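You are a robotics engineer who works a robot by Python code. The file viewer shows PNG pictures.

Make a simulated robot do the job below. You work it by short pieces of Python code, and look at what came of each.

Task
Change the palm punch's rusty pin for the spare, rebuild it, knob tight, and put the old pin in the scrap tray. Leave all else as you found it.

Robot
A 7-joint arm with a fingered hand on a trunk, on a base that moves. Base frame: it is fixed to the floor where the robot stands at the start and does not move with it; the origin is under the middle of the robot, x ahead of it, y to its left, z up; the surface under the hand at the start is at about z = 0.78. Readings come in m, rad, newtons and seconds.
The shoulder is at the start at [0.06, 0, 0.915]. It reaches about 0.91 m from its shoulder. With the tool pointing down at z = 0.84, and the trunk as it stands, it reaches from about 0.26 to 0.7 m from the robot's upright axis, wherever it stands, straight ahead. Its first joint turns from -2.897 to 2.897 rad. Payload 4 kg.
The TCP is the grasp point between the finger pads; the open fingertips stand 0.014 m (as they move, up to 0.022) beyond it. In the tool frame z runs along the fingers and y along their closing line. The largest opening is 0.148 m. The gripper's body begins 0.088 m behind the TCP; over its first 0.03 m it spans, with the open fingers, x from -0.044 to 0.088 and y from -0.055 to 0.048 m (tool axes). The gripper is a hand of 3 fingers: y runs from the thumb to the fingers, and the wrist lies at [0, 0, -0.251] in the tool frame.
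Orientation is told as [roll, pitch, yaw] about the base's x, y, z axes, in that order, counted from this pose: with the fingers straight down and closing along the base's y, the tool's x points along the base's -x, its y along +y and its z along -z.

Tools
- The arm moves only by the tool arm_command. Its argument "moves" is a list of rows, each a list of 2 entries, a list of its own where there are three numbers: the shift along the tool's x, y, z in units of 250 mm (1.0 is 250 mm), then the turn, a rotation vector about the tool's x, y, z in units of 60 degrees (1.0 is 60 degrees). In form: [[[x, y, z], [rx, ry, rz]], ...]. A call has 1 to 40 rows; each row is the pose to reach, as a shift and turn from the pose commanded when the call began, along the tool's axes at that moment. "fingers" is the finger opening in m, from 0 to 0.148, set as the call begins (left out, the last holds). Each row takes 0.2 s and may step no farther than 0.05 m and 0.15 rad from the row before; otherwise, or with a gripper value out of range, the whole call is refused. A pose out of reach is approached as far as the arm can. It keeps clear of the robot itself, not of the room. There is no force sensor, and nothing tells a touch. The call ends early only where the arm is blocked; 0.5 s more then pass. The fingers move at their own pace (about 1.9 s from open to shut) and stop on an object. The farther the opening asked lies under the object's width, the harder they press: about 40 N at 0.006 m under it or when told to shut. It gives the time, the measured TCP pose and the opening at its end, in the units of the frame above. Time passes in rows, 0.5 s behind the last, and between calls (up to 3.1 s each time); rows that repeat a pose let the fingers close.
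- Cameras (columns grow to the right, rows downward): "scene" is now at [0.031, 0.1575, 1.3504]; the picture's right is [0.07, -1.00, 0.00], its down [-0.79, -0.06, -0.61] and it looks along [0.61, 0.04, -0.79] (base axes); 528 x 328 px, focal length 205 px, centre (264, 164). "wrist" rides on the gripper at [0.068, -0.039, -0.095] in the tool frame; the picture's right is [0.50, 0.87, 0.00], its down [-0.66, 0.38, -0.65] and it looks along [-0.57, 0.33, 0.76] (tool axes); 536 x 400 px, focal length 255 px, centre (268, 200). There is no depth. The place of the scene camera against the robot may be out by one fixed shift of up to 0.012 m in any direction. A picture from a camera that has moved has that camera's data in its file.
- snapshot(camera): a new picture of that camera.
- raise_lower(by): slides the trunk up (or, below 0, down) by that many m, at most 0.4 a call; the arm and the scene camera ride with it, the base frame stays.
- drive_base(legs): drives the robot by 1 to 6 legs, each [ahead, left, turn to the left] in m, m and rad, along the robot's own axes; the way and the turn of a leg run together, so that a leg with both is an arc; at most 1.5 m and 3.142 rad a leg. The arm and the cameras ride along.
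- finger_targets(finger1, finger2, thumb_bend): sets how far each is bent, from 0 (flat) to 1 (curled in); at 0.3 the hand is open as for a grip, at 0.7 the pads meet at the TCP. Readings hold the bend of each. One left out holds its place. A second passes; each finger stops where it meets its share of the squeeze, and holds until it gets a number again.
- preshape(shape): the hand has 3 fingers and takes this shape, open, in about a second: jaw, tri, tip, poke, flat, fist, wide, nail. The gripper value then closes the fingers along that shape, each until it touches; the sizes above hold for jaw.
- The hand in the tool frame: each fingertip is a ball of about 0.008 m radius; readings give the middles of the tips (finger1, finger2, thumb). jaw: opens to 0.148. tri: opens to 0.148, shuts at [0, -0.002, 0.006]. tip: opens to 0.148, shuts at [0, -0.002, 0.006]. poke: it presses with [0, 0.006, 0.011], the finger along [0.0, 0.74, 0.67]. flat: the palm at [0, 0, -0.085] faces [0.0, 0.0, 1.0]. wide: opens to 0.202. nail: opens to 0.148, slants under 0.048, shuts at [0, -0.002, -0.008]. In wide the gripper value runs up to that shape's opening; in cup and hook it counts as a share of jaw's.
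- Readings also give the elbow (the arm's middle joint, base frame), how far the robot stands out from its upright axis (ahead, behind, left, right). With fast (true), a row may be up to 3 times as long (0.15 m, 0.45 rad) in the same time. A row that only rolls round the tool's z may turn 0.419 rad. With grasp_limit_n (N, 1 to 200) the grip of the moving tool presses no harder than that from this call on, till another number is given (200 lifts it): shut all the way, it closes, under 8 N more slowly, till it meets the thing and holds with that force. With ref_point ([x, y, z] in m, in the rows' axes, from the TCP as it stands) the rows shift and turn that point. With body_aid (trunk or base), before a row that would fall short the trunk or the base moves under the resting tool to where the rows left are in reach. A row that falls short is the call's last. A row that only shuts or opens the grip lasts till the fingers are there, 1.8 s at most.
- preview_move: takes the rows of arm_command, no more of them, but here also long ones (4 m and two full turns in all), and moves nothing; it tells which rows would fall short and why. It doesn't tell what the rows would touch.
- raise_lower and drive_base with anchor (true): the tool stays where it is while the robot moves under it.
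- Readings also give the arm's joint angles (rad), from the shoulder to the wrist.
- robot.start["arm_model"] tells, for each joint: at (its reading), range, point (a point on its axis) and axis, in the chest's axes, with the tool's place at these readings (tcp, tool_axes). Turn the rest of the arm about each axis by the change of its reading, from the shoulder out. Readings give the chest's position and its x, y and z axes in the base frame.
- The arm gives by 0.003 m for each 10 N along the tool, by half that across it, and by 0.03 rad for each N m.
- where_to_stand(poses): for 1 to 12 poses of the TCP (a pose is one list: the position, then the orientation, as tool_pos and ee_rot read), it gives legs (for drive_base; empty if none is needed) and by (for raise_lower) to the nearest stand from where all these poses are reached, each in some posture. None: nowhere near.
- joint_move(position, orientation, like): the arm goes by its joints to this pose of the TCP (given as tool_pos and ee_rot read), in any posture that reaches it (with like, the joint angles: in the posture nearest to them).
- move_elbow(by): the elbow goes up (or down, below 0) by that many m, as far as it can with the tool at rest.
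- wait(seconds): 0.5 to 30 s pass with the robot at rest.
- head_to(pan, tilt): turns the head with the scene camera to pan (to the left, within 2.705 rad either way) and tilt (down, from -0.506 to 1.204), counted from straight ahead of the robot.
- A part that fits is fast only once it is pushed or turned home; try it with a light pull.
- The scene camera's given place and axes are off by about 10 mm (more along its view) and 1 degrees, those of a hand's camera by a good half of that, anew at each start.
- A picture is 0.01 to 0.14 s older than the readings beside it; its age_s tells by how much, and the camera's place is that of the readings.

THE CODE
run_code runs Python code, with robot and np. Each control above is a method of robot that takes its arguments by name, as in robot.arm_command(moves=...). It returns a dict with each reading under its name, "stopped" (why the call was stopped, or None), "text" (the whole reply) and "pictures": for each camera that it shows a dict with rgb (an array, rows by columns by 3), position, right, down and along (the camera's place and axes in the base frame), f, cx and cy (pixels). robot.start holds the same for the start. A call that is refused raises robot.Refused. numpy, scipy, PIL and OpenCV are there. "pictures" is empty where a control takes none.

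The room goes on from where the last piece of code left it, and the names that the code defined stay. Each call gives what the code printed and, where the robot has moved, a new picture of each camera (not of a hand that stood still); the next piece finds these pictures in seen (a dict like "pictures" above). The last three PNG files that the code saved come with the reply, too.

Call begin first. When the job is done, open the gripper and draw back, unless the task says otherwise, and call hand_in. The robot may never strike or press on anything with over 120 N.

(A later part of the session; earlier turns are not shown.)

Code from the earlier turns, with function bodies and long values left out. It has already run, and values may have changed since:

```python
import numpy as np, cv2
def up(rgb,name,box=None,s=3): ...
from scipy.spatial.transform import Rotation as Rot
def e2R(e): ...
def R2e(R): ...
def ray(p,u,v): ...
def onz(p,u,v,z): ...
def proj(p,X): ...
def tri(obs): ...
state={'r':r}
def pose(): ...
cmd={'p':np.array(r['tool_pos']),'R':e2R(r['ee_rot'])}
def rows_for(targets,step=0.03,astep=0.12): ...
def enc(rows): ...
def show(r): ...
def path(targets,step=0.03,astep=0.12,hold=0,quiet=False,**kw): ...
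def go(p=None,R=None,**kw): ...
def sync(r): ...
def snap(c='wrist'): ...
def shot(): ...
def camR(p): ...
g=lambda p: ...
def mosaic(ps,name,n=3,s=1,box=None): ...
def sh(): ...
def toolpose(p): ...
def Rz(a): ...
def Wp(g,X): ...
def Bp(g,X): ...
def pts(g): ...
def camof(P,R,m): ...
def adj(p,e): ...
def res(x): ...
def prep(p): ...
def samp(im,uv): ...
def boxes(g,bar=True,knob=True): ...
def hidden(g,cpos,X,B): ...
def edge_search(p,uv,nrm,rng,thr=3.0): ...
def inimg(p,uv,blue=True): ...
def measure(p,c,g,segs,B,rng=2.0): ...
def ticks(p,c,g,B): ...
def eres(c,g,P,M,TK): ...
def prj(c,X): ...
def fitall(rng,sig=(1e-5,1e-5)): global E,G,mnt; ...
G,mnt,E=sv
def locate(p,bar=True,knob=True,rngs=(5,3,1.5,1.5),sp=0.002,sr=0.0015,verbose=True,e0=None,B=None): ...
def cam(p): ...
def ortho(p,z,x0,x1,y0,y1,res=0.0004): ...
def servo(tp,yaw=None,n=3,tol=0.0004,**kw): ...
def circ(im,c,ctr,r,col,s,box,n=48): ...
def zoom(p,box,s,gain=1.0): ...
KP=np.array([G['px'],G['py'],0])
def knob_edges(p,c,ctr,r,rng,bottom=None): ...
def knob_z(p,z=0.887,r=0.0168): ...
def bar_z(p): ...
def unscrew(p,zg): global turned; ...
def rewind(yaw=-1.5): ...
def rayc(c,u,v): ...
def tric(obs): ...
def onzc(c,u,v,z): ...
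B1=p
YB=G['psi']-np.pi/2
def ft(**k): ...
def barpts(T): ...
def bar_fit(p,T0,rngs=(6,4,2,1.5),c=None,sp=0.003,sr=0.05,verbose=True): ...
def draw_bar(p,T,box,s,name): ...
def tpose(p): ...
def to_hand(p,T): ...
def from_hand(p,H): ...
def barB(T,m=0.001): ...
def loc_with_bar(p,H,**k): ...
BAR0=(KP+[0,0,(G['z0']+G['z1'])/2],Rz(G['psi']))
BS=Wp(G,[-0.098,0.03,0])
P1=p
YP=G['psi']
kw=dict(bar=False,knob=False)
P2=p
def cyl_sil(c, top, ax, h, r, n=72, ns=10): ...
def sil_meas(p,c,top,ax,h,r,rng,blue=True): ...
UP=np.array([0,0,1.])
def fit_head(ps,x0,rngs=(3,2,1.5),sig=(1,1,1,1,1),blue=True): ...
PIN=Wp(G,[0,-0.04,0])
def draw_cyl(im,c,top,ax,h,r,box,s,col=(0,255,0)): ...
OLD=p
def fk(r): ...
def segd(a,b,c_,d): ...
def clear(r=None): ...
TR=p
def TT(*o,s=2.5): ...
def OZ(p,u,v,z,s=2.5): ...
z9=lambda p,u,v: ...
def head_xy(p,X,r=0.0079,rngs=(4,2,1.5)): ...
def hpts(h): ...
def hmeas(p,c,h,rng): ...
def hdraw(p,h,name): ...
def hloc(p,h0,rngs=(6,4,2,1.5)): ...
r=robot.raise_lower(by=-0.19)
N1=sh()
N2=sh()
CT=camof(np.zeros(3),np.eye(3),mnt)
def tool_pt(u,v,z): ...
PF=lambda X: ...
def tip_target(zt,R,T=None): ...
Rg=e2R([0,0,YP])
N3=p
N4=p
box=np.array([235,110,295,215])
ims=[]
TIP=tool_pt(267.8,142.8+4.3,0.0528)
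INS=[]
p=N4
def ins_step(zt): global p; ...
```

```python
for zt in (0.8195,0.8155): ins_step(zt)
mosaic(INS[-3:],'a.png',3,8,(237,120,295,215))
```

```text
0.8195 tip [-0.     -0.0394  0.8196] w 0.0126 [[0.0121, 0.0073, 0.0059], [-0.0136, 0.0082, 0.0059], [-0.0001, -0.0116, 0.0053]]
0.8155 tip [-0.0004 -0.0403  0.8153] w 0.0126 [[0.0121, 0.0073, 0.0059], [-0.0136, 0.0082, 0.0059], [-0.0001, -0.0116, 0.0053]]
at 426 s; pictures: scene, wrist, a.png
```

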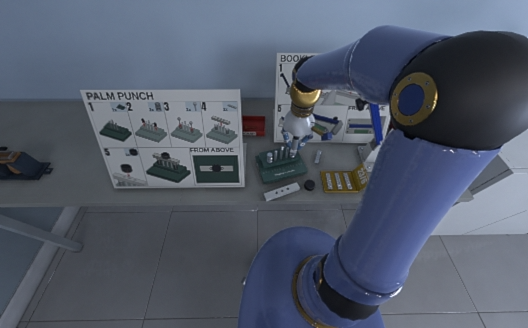

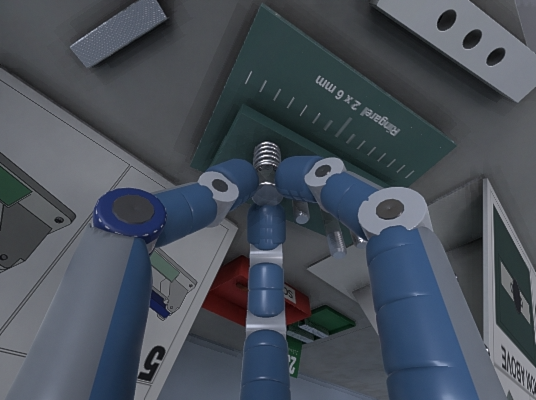

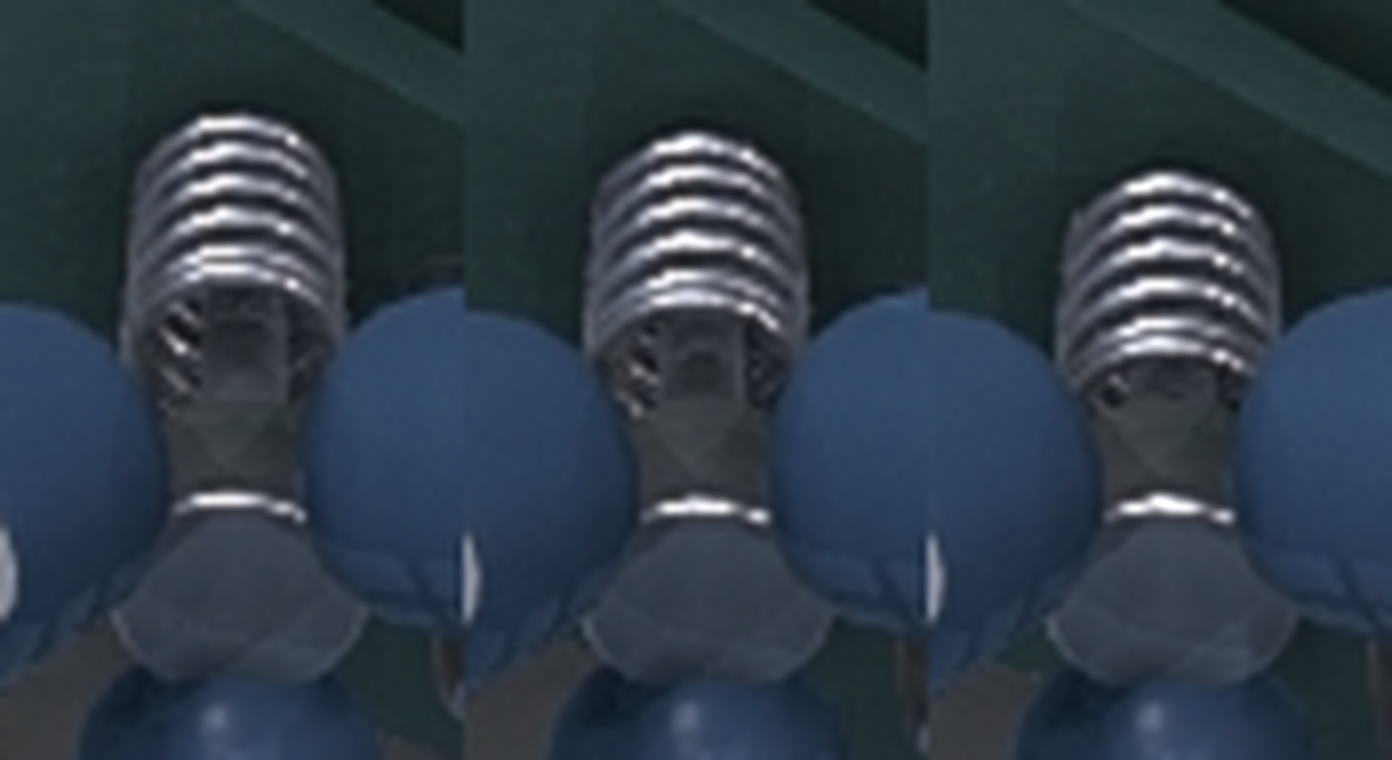

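```python
TIP[:2]=[0.0002,0.0006]
for zt in (0.811,0.8075): ins_step(zt)
go(fingers=0.03,hold=4); go(cmd['p']+[0,0,0.02],step=0.005); 
go(PIN+[0,0,0.903],fingers=0.05,hold=2); F1=sh(); locate(F1,**kw)
go(Wp(G,[-0.03,0.0,0.915]),e2R([0,0,-0.235]),fingers=0.085,hold=3); F2=sh(); locate(F2,**kw)
box=np.array([200,80,340,200]); im=zoom(F1,box,7,1.3); circ(im,F1['c'],PIN+[0,0,0.856],0.008,(255,0,0),7,box); up(im,'a.png',None,1)
box=np.array([170,90,370,240]); im=zoom(F2,box,7,1.3)
for s_ in(1,-1): circ(im,F2['c'],Wp(G,[0,0.04*s_,0.856]),0.008,(255,0,0),7,box)
up(im,'b.png',None,1)
```

```text
0.811 tip [ 0.0004 -0.04    0.8107] w 0.0127 [[0.0121, 0.0077, 0.006], [-0.0119, 0.0077, 0.0064], [-0.0001, -0.0116, 0.0053]]
0.8075 tip [ 0.0007 -0.0391  0.8084] w 0.0131 [[0.0126, 0.0077, 0.0045], [-0.0123, 0.0069, 0.005], [-0.0004, -0.0132, 0.0051]]
t 430.3 pos [0.4453 0.0826 0.861 ] rot [ 0.    -0.006  0.292] w 0.0305 stopped None q [0.202, 0.223, 0.394, 1.974, -0.103, 0.958, -1.628]
t 431.5 pos [0.4435 0.0813 0.8799] rot [ 0.001 -0.006  0.294] w 0.0305 stopped None q [0.211, 0.195, 0.396, 1.943, -0.087, 1.014, -1.646]
t 432.2 pos [0.444  0.0801 0.9018] rot [ 0.    -0.006  0.291] w 0.0503 stopped None q [0.215, 0.168, 0.398, 1.904, -0.073, 1.079, -1.658]
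loc [0.4446 0.081  0.9016] [ 0.0004 -0.0052  0.291 ] e [0.0004 0.     0.0001 0.0003 0.0004 0.0005] n 82 ticks 8 cost/n 0.14
t 433.9 pos [0.4042 0.1109 0.9137] rot [-0.005 -0.005 -0.227] w 0.0844 stopped None q [0.134, 0.052, 0.396, 1.995, -0.03, 1.096, -1.075]
loc [0.4044 0.112  0.9141] [-0.0056 -0.0061 -0.2261] e [ 0.0006  0.0007 -0.0001 -0.0002 -0.0005  0.0003] n 191 ticks 14 cost/n 0.22
at 434 s; pictures: scene, wrist, a.png, b.png
```

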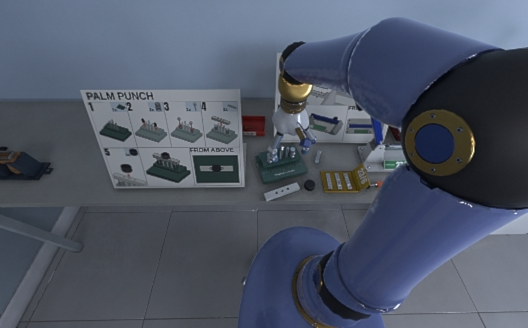

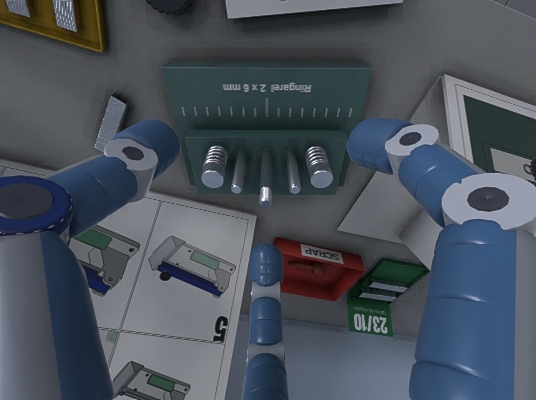

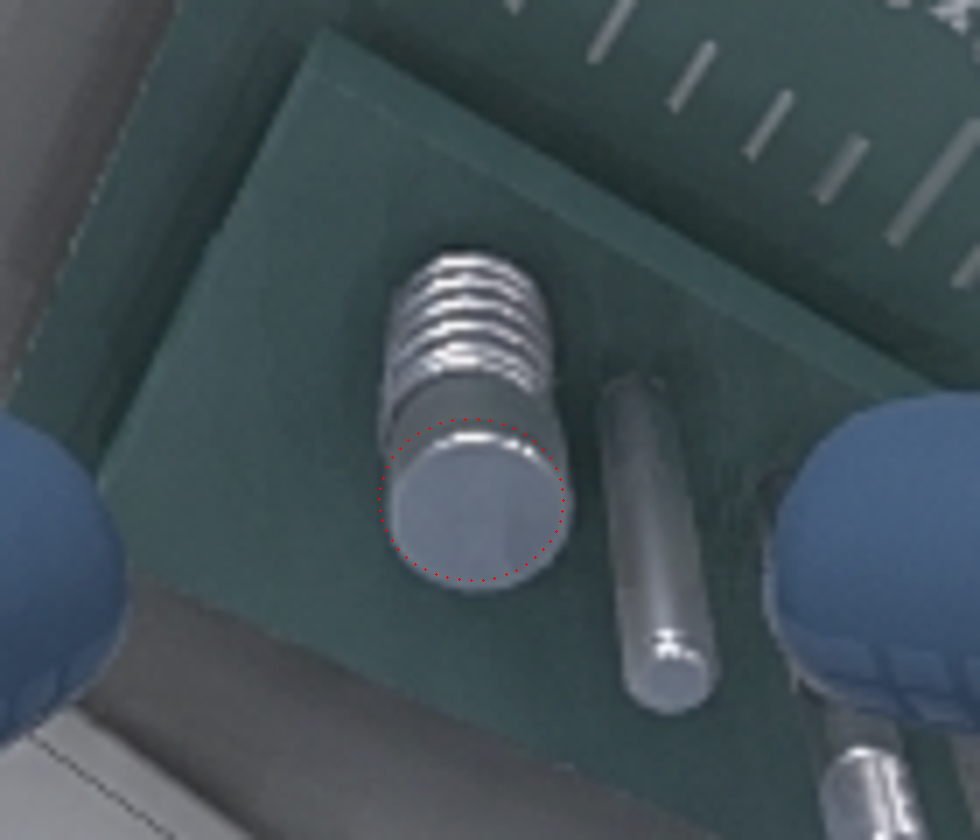

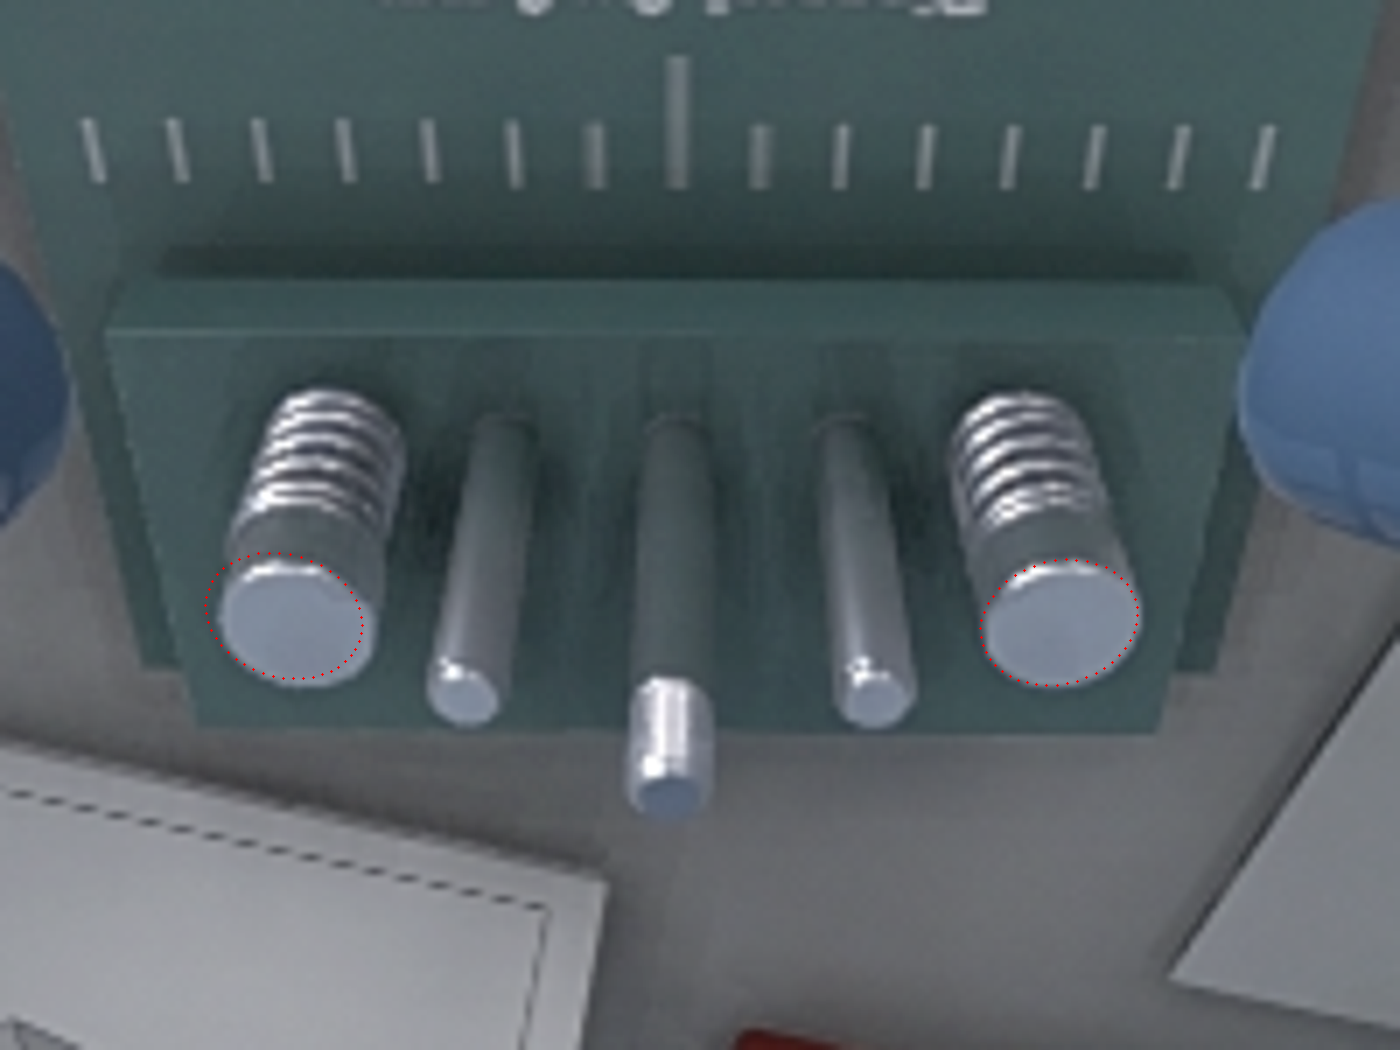

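```python
X,e_=tric([(F1['c'],200+481/7,80+511/7),(F2['c'],170+297/7,90+623/7)]); print(PF(X),e_)
print(PF(head_xy(F1,PIN+[0,0,0.856],rngs=(2,1.5))),PF(head_xy(F2,PIN+[0,0,0.856],rngs=(2,1.5))),PF(head_xy(F2,Wp(G,[0,0.04,0.856]),rngs=(2,1.5))))
print(PF(head_xy(P1,PIN+[0,0,0.856],rngs=(2,1.5))),PF(head_xy(P2,PIN+[0,0,0.856],rngs=(2,1.5))))
go(BS+[0.01,0,0.92],e2R([0,0,YB]),fingers=0.055); go(BS+[0.002,0,0.85],hold=2); p=sh(); locate(p,**kw)
BT=bar_fit(p,(Wp(G,[-0.0974,0.0294,0.7877]),Rz(G['psi'])),sr=0.02); draw_bar(p,BT,np.array([130,0,410,260]),4,'a.png'); BP1=p
```

```text
[ 0.0005 -0.0388  0.856 ] [[-0.0, 0.3], [-0.1, -0.2]]
[ 0.0007 -0.0388  0.856 ] [ 0.0013 -0.0389  0.856 ] [0.0003 0.0405 0.856 ]
[ 0.0007 -0.0399  0.856 ] [ 0.0001 -0.0401  0.856 ]
t 436.3 pos [0.3401 0.1194 0.9205] rot [-0.003 -0.004 -1.277] w 0.0529 stopped None q [0.131, -0.134, 0.417, 2.162, 0.056, 1.107, -0.04]
t 437.4 pos [0.3318 0.1206 0.8525] rot [-0.003 -0.004 -1.276] w 0.0529 stopped None q [0.113, -0.049, 0.44, 2.316, 0.021, 0.874, 0.012]
loc [0.332  0.1211 0.8508] [-0.0033 -0.0049 -1.2833] e [ 0.0004  0.0002 -0.0012 -0.0008  0.0001 -0.0052] n 97 ticks 5 cost/n 0.30
bar in punch frame [-0.1028  0.0329  0.7903] rot [ 0.0403 -0.0045  0.0121] n 94 c/n 0.57
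at 437 s; pictures: scene, wrist, a.png
```

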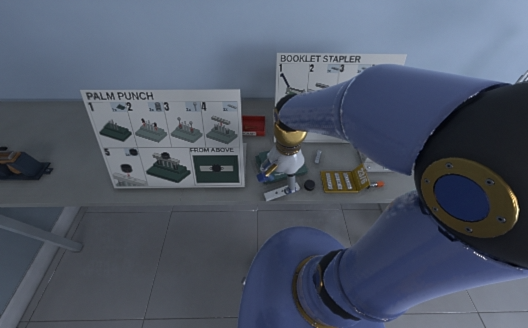

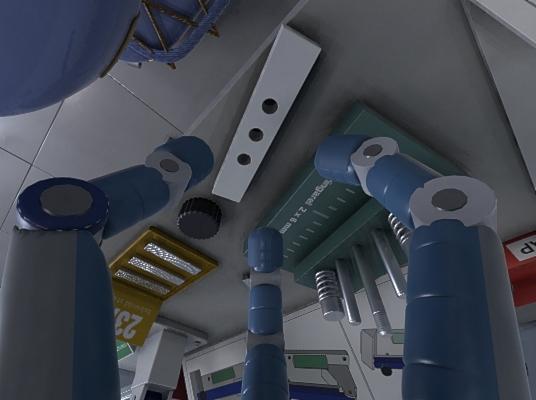

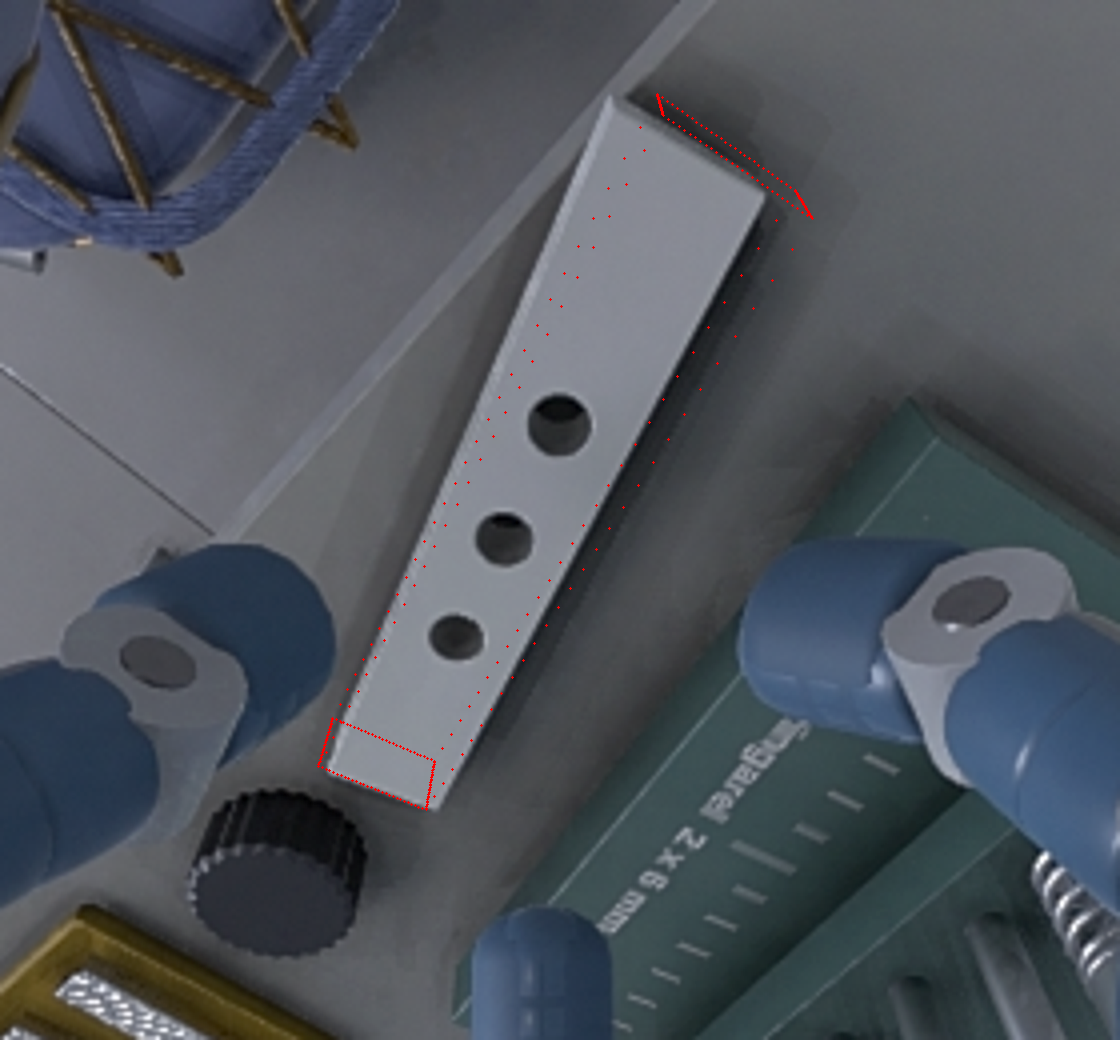

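```python
hs=[onzc(p['c'],130+u/4,v/4,0.7949) for u,v in((559,425),(504,538),(456,637))]; print([PF(x) for x in hs])
d=hs[0]-hs[2]; a=np.arctan2(d[1],d[0])-np.pi/2; print(a)
BT=bar_fit(p,(np.r_[hs[1][:2],0.7877],Rz(a)),rngs=(2,1.5,1.5),sr=0.02); draw_bar(p,BT,np.array([130,0,410,260]),4,'a.png')
ab=np.arctan2(BT[1][1,0],BT[1][0,0]); print(ab,BT[0])
KX=head_xy(p,[0.349,0.026,0.7965],r=0.0168,rngs=(5,3,2)); print(KX)
```

```text
[array([-0.106 ,  0.0516,  0.7949]), array([-0.1047,  0.032 ,  0.7949]), array([-0.1032,  0.0121,  0.7949])]
0.35661844278607924
bar in punch frame [-0.1036  0.0304  0.785 ] rot [-0.0056 -0.0003  0.0725] n 81 c/n 0.05
0.3577611103194824 [0.3244 0.1199 0.785 ]
[0.347  0.0284 0.7965]
at 437 s; pictures: a.png
```

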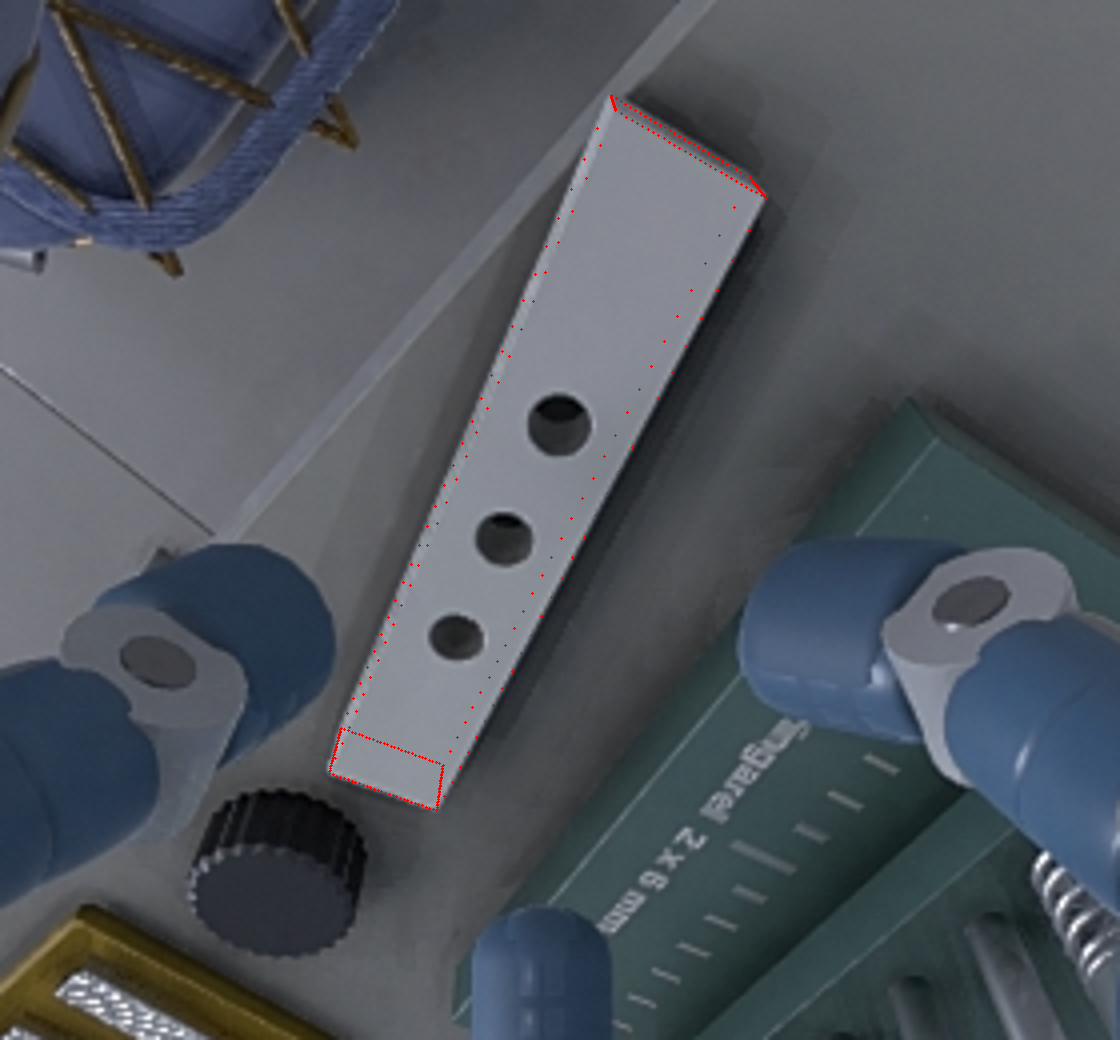

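```python
YB2=ab-np.pi/2; cmd['p']=p['LP'].copy()
tg=BT[0]+Rz(ab)@[0.001,0,0]
go([tg[0],tg[1],0.815],e2R([0,0,YB2+(cmd and (R2e(cmd['R'])[2]-R2e(p['LR'])[2]))]),fingers=0.07,step=0.012,hold=2,grasp_limit_n=12)
def look_bar(T):
    p=sh(); prep(p); T=bar_fit(p,T,rngs=(4,2,1.5),sr=0.02); H=to_hand(p,T); print('tool',p['P'],'bar in hand',H[0],Rot.from_matrix(H[1]).as_matrix()[:,0]); return p,T,H
p,BT,HB=look_bar(BT)
for z in (0.802,0.7960):
    tg=BT[0]+Rz(ab)@[0.001,0,0]; cmd['p']=p['P'].copy(); go([tg[0],tg[1],z],step=0.005,hold=2); p,BT,HB=look_bar(BT)
draw_bar(p,BT,np.array([130,30,410,290]),4,'a.png')
```

```text
t 438.7 pos [0.325  0.1182 0.8142] rot [-0.001 -0.006 -1.216] w 0.0691 stopped None q [0.103, 0.017, 0.445, 2.396, -0.021, 0.73, -0.003]
bar in punch frame [-0.1041  0.0302  0.7872] rot [-0.0008 -0.001   0.0775] n 236 c/n 0.15
tool [0.3254 0.1184 0.8142] bar in hand [ 0.0018 -0.0008  0.027 ] [ 0.0075  1.     -0.0022]
t 439.8 pos [0.3245 0.1198 0.8012] rot [-0.001 -0.006 -1.216] w 0.0691 stopped None q [0.094, 0.051, 0.449, 2.41, -0.045, 0.686, 0.026]
bar in punch frame [-0.1053  0.0307  0.7868] rot [ 0.0032 -0.0147  0.0786] n 236 c/n 0.12
tool [0.3243 0.12   0.8013] bar in hand [ 0.0004 -0.0016  0.0145] [ 0.0087  0.9998 -0.0156]
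t 440.7 pos [0.3241 0.1204 0.7959] rot [-0.001 -0.006 -1.216] w 0.0691 stopped None q [0.091, 0.065, 0.449, 2.419, -0.056, 0.667, 0.04]
bar in punch frame [-0.1048  0.03    0.787 ] rot [ 0.0025 -0.017   0.0786] n 231 c/n 0.12
tool [0.3239 0.1201 0.7964] bar in hand [-0.0005 -0.0008  0.0093] [ 0.0089  0.9998 -0.0182]
at 441 s; pictures: scene, wrist, a.png
```

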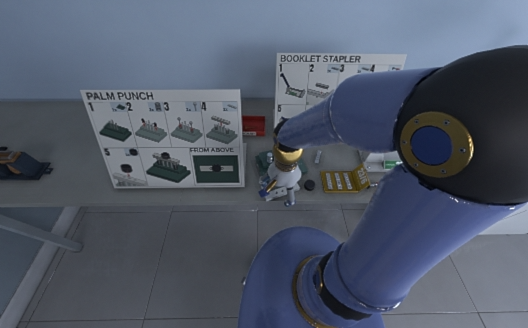

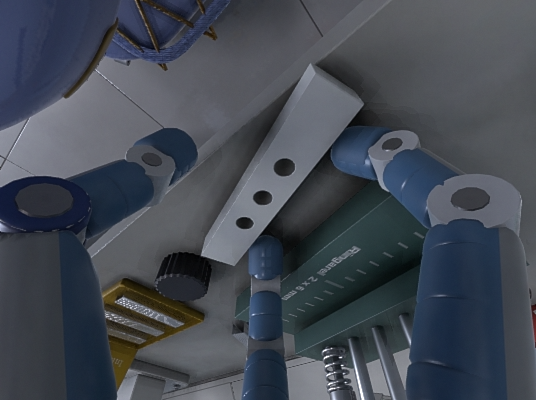

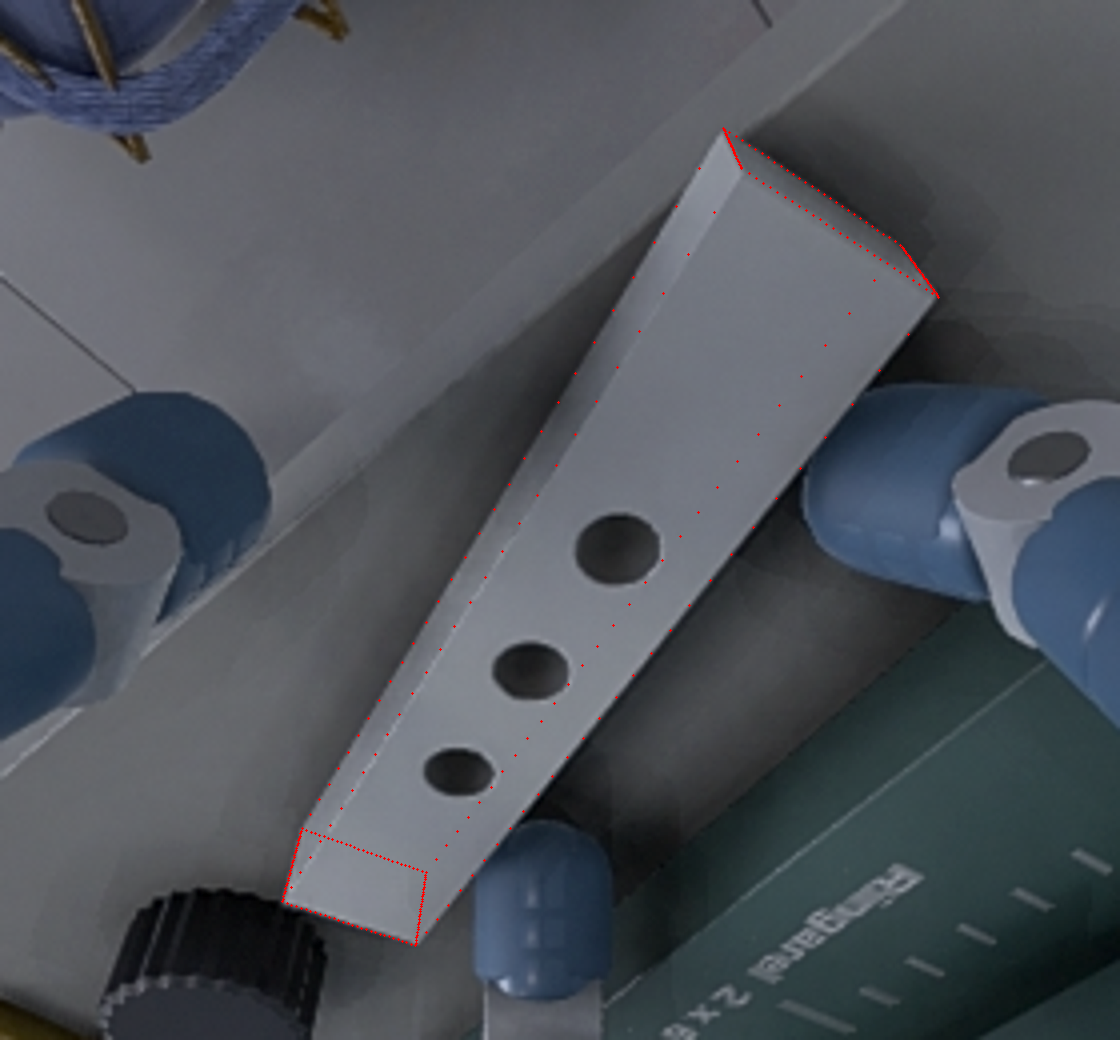

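```python
go(cmd['p']-[0,0,0.0006],hold=1)
ft(finger1=0.555,finger2=0.555,thumb_bend=0.61)
ft(finger1=0.59,finger2=0.59,thumb_bend=0.68)
p,BT,HB=look_bar(BT)
r=go(cmd['p']+[0,0,0.012],step=0.003,hold=1); print(r['fingertips']); 
p=sh(); prep(p); BT=bar_fit(p,from_hand(p,HB),rngs=(4,2,1.5)); HB=to_hand(p,BT); print(HB)
draw_bar(p,BT,np.array([130,30,410,290]),4,'a.png')
```

```text
t 441.3 pos [0.3226 0.1211 0.7957] rot [-0.001 -0.006 -1.216] w 0.0691 stopped None q [0.089, 0.068, 0.449, 2.419, -0.058, 0.661, 0.042]
[[0.0312, 0.0176, 0.0059], [-0.031, 0.0189, 0.0058], [-0.0003, -0.0247, 0.0064]] [0.55, 0.55, 0.61] 0.0378 [0.3227, 0.1212, 0.7959]
[[0.0229, 0.0162, 0.0065], [-0.0244, 0.0161, 0.0058], [0.0002, -0.0171, 0.008]] [0.59, 0.59, 0.67] 0.0252 [0.3232, 0.1214, 0.7972]
bar in punch frame [-0.1064  0.0308  0.7872] rot [-0.0022  0.0065  0.0671] n 183 c/n 0.12
tool [0.3226 0.1206 0.7971] bar in hand [-0.0006 -0.0012  0.0098] [-0.003   1.      0.0022]
t 444.5 pos [0.3241 0.1198 0.8079] rot [ 0.001 -0.006 -1.212] w 0.0252 stopped None q [0.094, 0.033, 0.447, 2.407, -0.031, 0.705, 0.014]
[[0.0229, 0.0162, 0.0065], [-0.0244, 0.0161, 0.0058], [0.0002, -0.0171, 0.008]]
bar in punch frame [-0.1054  0.03    0.7986] rot [ 0.0093 -0.0097  0.0704] n 184 c/n 0.09
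(array([-0.0007, -0.0011,  0.0096]), array([[-0.0018,  0.9999, -0.0147],
       [ 0.9999,  0.0017, -0.01  ],
       [-0.01  , -0.0147, -0.9998]]))
at 445 s; pictures: scene, wrist, a.png
```

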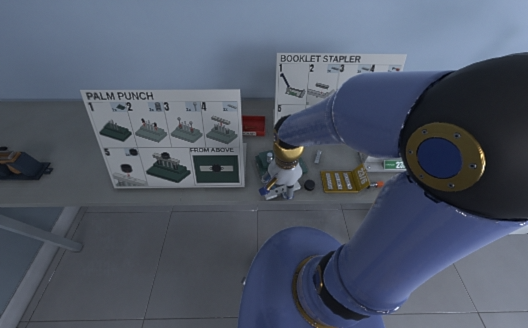

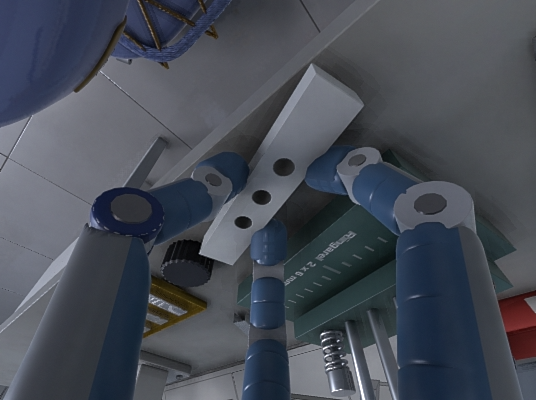

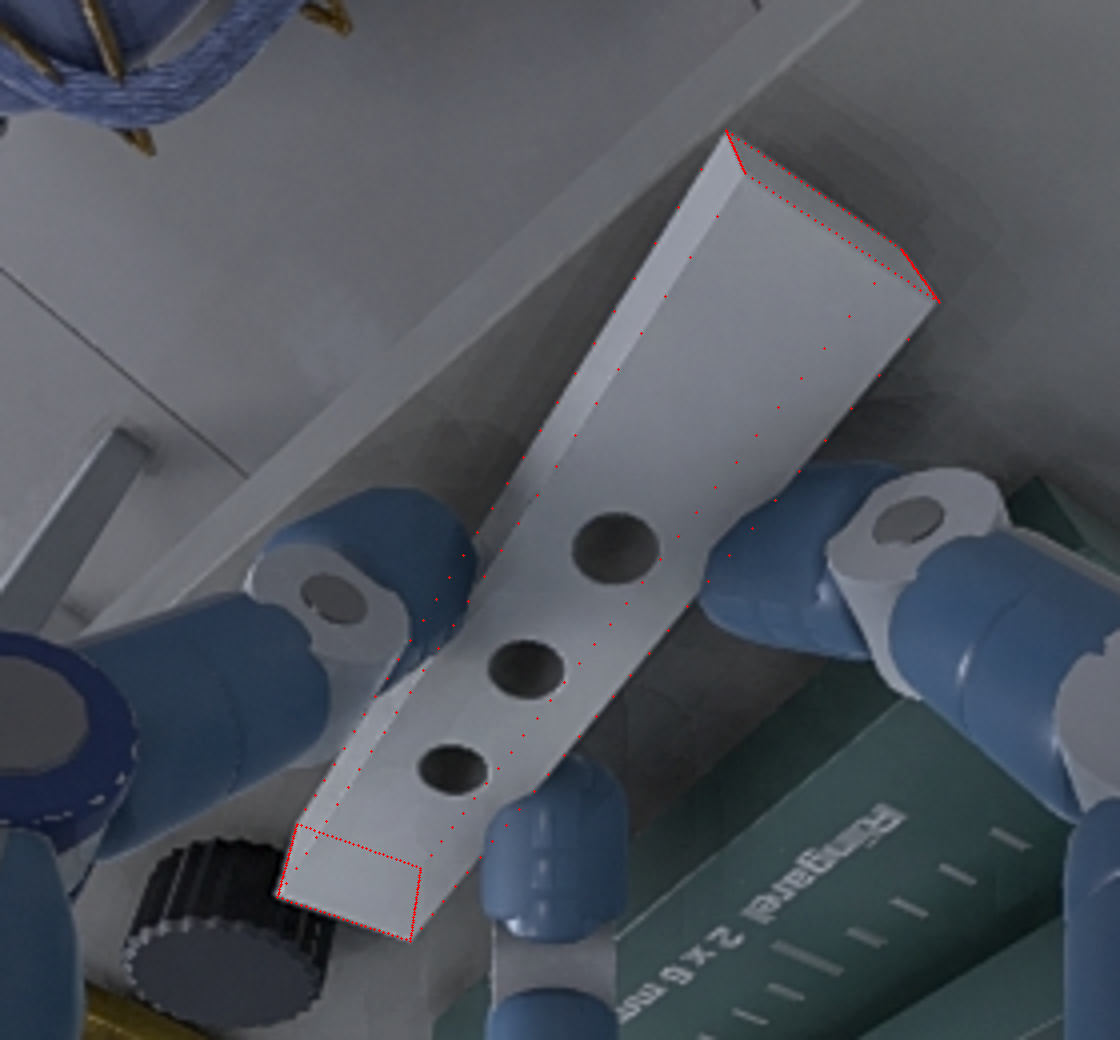

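```python
cmd['p']=p['P'].copy()
go(cmd['p']*[1,1,0]+[0,0,0.925],step=0.02)
go(KP+[0.001,0,0.925],e2R([0,0,YB+R2e(cmd['R'])[2]-R2e(p['R'])[2]]),step=0.02,hold=1)
p=sh(); T,HB=loc_with_bar(p,HB)
def bar_step(z,rot=True,off=(0.0002,-0.0001),step=0.003):
    global p,T,HB
    d=Wp(G,[off[0],off[1],z])-T[0]; R=cmd['R']
    if rot:
        rv=Rot.from_matrix(Rz(G['psi'])@T[1].T).as_rotvec(); rv[:2]*=0.5; R=Rot.from_rotvec(rv).as_matrix()@R
    r=go(cmd['p']+d,R,step=step,hold=2,quiet=True); p=sh(); T,HB=loc_with_bar(p,HB,verbose=False); print('   in hand',HB[0],'tool z',p['LP'][2],r['fingertips'])
bar_step(0.90,step=0.008); bar_step(0.893); bar_step(0.8915,rot=False)
draw_bar(p,T,np.array([130,30,410,290]),4,'a.png')
```

```text
t 446.2 pos [0.3258 0.1211 0.9223] rot [ 0.002 -0.005 -1.213] w 0.0252 stopped None q [0.099, -0.187, 0.396, 2.197, 0.073, 1.117, -0.103]
t 448.0 pos [0.4328 0.1212 0.9221] rot [ 0.    -0.007 -1.281] w 0.0252 stopped None q [0.101, 0.14, 0.391, 1.869, -0.066, 1.145, 0.016]
loc [0.4338 0.1205 0.9217] [-0.001  -0.0074 -1.2815] e [ 0.0005 -0.0004 -0.0003 -0.0001 -0.0003 -0.0006] n 86 ticks 11 cost/n 0.32
bar in punch frame [ 0.0004 -0.0006  0.9125] rot [ 0.0153 -0.0166  0.0036] n 178 c/n 0.18
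bar in punch frame [ 0.0006 -0.0003  0.9006] rot [ 0.0072 -0.0108 -0.0042] n 180 c/n 0.15
   in hand [-0.0007 -0.0011  0.0095] tool z 0.9100834327123802 [[0.0229, 0.0162, 0.0065], [-0.0244, 0.0161, 0.0058], [0.0002, -0.0171, 0.008]]
bar in punch frame [0.0011 0.0002 0.8938] rot [-0.0021  0.0012 -0.0032] n 183 c/n 0.14
   in hand [-0.0007 -0.001   0.0097] tool z 0.903433395094857 [[0.0229, 0.0162, 0.0065], [-0.0244, 0.0161, 0.0058], [0.0002, -0.0171, 0.008]]
bar in punch frame [-0.001   0.0008  0.8912] rot [-0.0008  0.0001 -0.0033] n 184 c/n 0.16
   in hand [-0.0007 -0.0011  0.0096] tool z 0.9007705386136409 [[0.0229, 0.0162, 0.0065], [-0.0244, 0.0161, 0.0058], [0.0002, -0.0171, 0.008]]
at 451 s; pictures: scene, wrist, a.png
```

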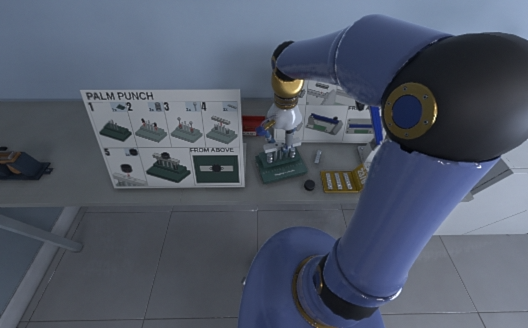

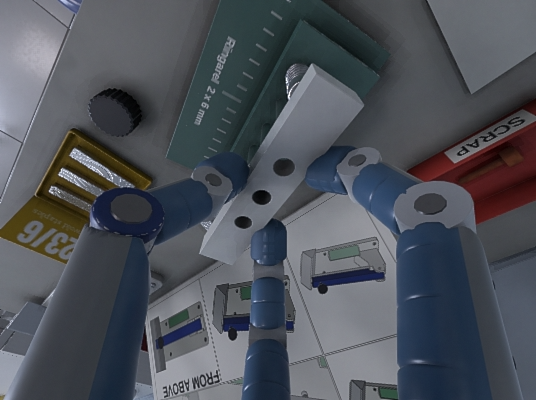

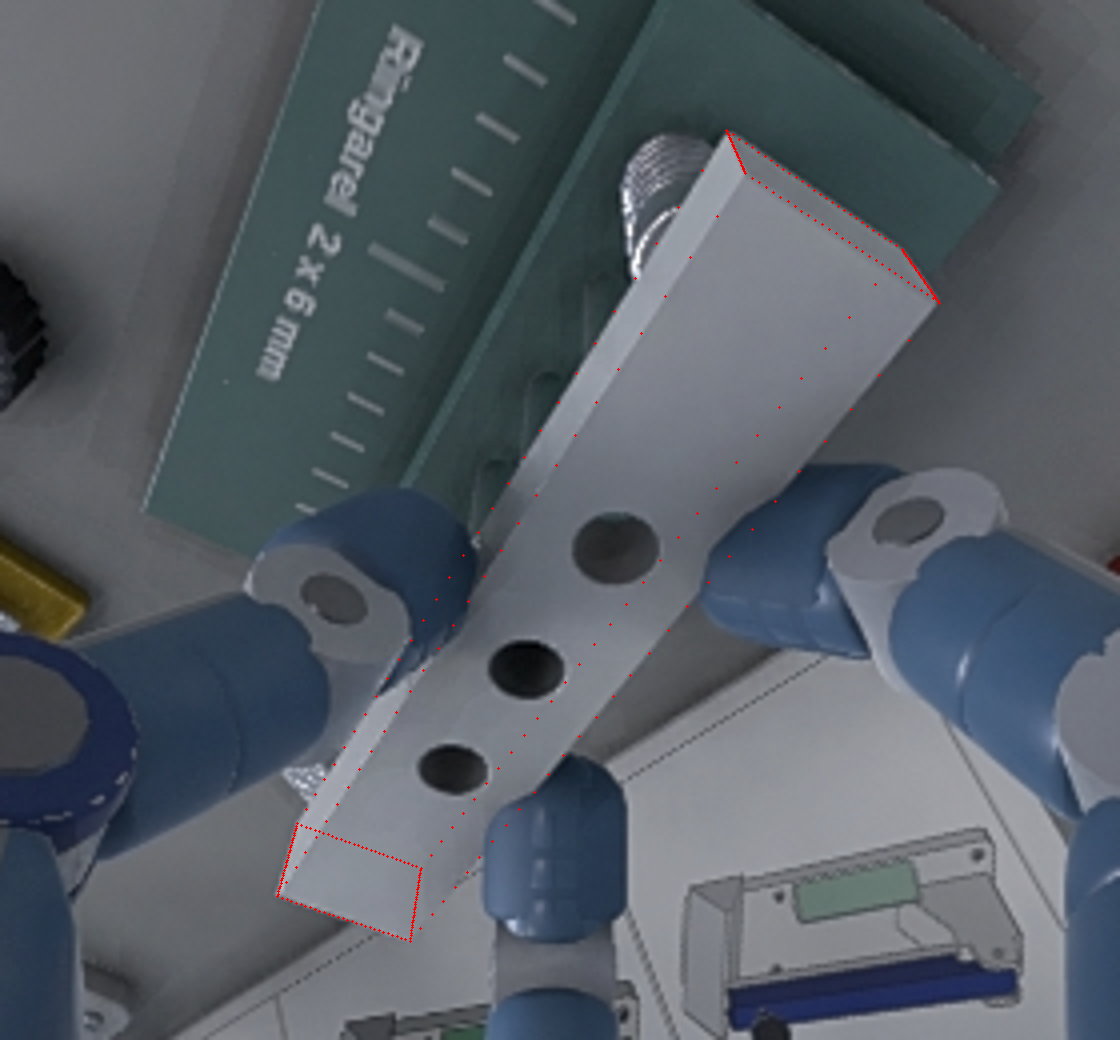

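```python
def bar_down(z,gain=0.7):
    global p,T,HB
    d=Wp(G,[0.0002,-0.0001,z])-T[0]; d[:2]*=gain; h0=HB[0].copy()
    r=go(cmd['p']+d,step=0.002,hold=1,quiet=True); p=sh(); T,HB=loc_with_bar(p,HB,verbose=False); print('   aim',z,'in hand',HB[0])
    rv=Rot.from_matrix(Rz(G['psi']).T@T[1]).as_rotvec()
    return T[0][2]-z<0.0018 and abs(rv[0])<0.035 and abs(rv[1])<0.07 and abs(HB[0][2]-h0[2])<0.001
for z in (0.888,0.885,0.881,0.877,0.874,0.870):
    if not bar_down(z): print('caught?'); break
draw_bar(p,T,np.array([130,30,410,290]),4,'a.png')
```

```text
bar in punch frame [0.0006 0.     0.8873] rot [-0.0008  0.0007 -0.0029] n 183 c/n 0.15
   aim 0.888 in hand [-0.0007 -0.0011  0.0096]
bar in punch frame [0.0005 0.0003 0.8857] rot [ 0.0012  0.0003 -0.0013] n 184 c/n 0.16
   aim 0.885 in hand [-0.0007 -0.0011  0.0095]
bar in punch frame [-0.0004 -0.      0.8817] rot [-0.0024  0.0014 -0.0027] n 184 c/n 0.15
   aim 0.881 in hand [-0.0007 -0.0011  0.0097]
bar in punch frame [-0.0003 -0.0007  0.8775] rot [ 0.0062 -0.0021 -0.0005] n 180 c/n 0.13
   aim 0.877 in hand [-0.0006 -0.0011  0.0091]
bar in punch frame [ 0.0005 -0.0005  0.8735] rot [ 0.0161 -0.0098  0.0007] n 181 c/n 0.13
   aim 0.874 in hand [-0.0005 -0.0009  0.0093]
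bar in punch frame [0.0008 0.0003 0.8693] rot [ 0.014  -0.0062  0.0032] n 183 c/n 0.13
   aim 0.87 in hand [-0.0005 -0.0009  0.0094]
at 456 s; pictures: scene, wrist, a.png
```

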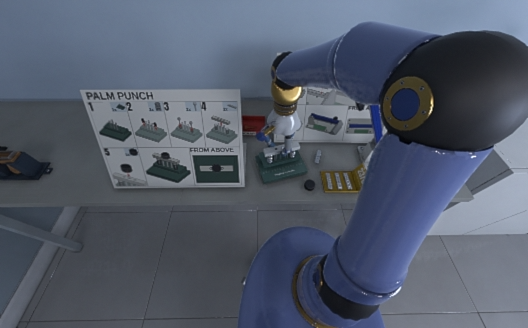

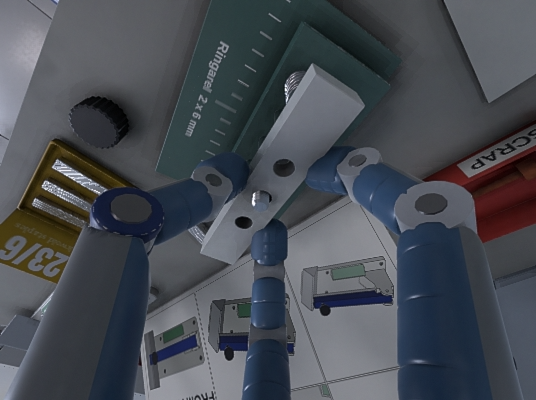

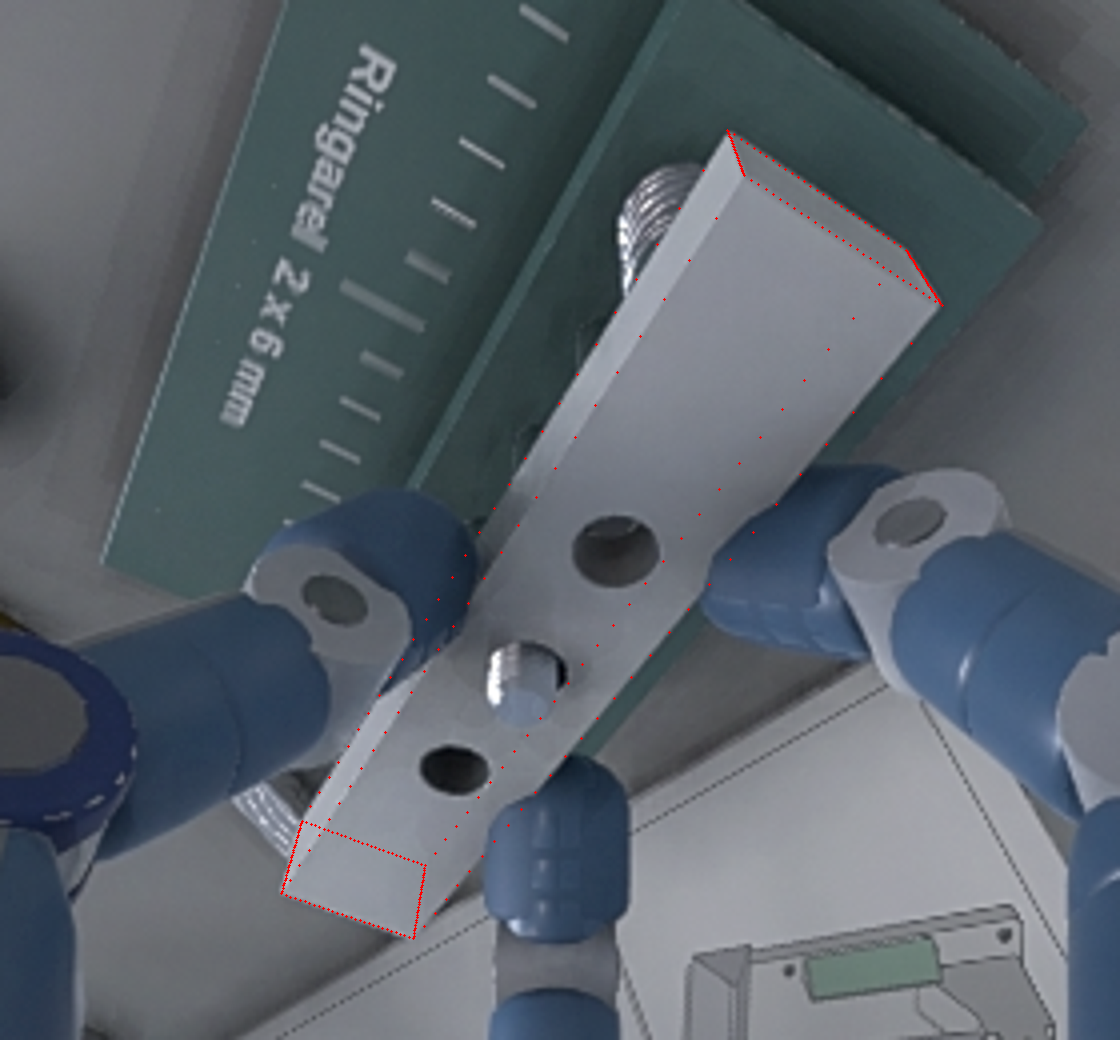

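```python
for z in (0.866,0.8628): print(bar_down(z))
ft(finger1=0.565,finger2=0.565,thumb_bend=0.63)
ft(finger1=0.51,finger2=0.51,thumb_bend=0.56)
go(cmd['p']+[0,0,0.025],step=0.006,hold=1); p=sh(); locate(p,**kw); T=bar_fit(p,BAR0,rngs=(3,2,1.5))
go([0.40,0.11,0.93],e2R([0,0,-0.235]),fingers=0.06,hold=2); p=sh(); locate(p,**kw); T=bar_fit(p,BAR0,rngs=(3,2,1.5)); B4=p
bar_fit(B1,BAR0,rngs=(3,2,1.5))
mosaic([B1,B4],'a.png',2,4,(160,90,370,220))
```

```text
bar in punch frame [0.0007 0.0005 0.8671] rot [ 0.0155 -0.0087  0.0039] n 184 c/n 0.13
   aim 0.866 in hand [-0.0005 -0.0009  0.0093]
True
bar in punch frame [ 0.0006 -0.0005  0.8634] rot [ 0.0068 -0.0027  0.0003] n 180 c/n 0.11
   aim 0.8628 in hand [-0.0004 -0.0009  0.0091]
True
[[0.0285, 0.0174, 0.0061], [-0.0289, 0.0178, 0.0061], [-0.0001, -0.0205, 0.0061]] [0.56, 0.56, 0.63] 0.0337 [0.4338, 0.1197, 0.8726]
[[0.0376, 0.0206, 0.0064], [-0.0374, 0.0208, 0.0057], [0.0002, -0.0339, 0.0064]] [0.51, 0.51, 0.56] 0.0511 [0.4337, 0.1197, 0.8726]
t 460.7 pos [0.4328 0.1211 0.8971] rot [-0.015 -0.016 -1.285] w 0.051 stopped None q [0.141, 0.178, 0.45, 1.906, -0.106, 1.093, 0.061]
loc [0.433  0.1209 0.8977] [-0.0138 -0.0163 -1.2868] e [ 0.     -0.0001 -0.0005  0.0001 -0.0012 -0.0012] n 113 ticks 8 cost/n 0.28
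bar in punch frame [ 0.0002 -0.0007  0.8628] rot [ 0.0052  0.0134 -0.0007] n 232 c/n 0.10
t 463.0 pos [0.3984 0.1112 0.9304] rot [ 0.    -0.004 -0.227] w 0.0594 stopped None q [0.239, 0.021, 0.494, 1.977, -0.016, 1.143, -1.089]
loc [0.399  0.1112 0.9299] [-0.     -0.0034 -0.2254] e [ 0.0009 -0.0003 -0.0006  0.0003  0.0003  0.0026] n 133 ticks 14 cost/n 0.29
bar in punch frame [0.0004 0.0005 0.8629] rot [-0.0588  0.0008 -0.0456] n 137 c/n 0.05
bar in punch frame [0.0003 0.0001 0.863 ] rot [-0.0102  0.0044  0.0005] n 136 c/n 0.07
at 463 s; pictures: scene, wrist, a.png
```

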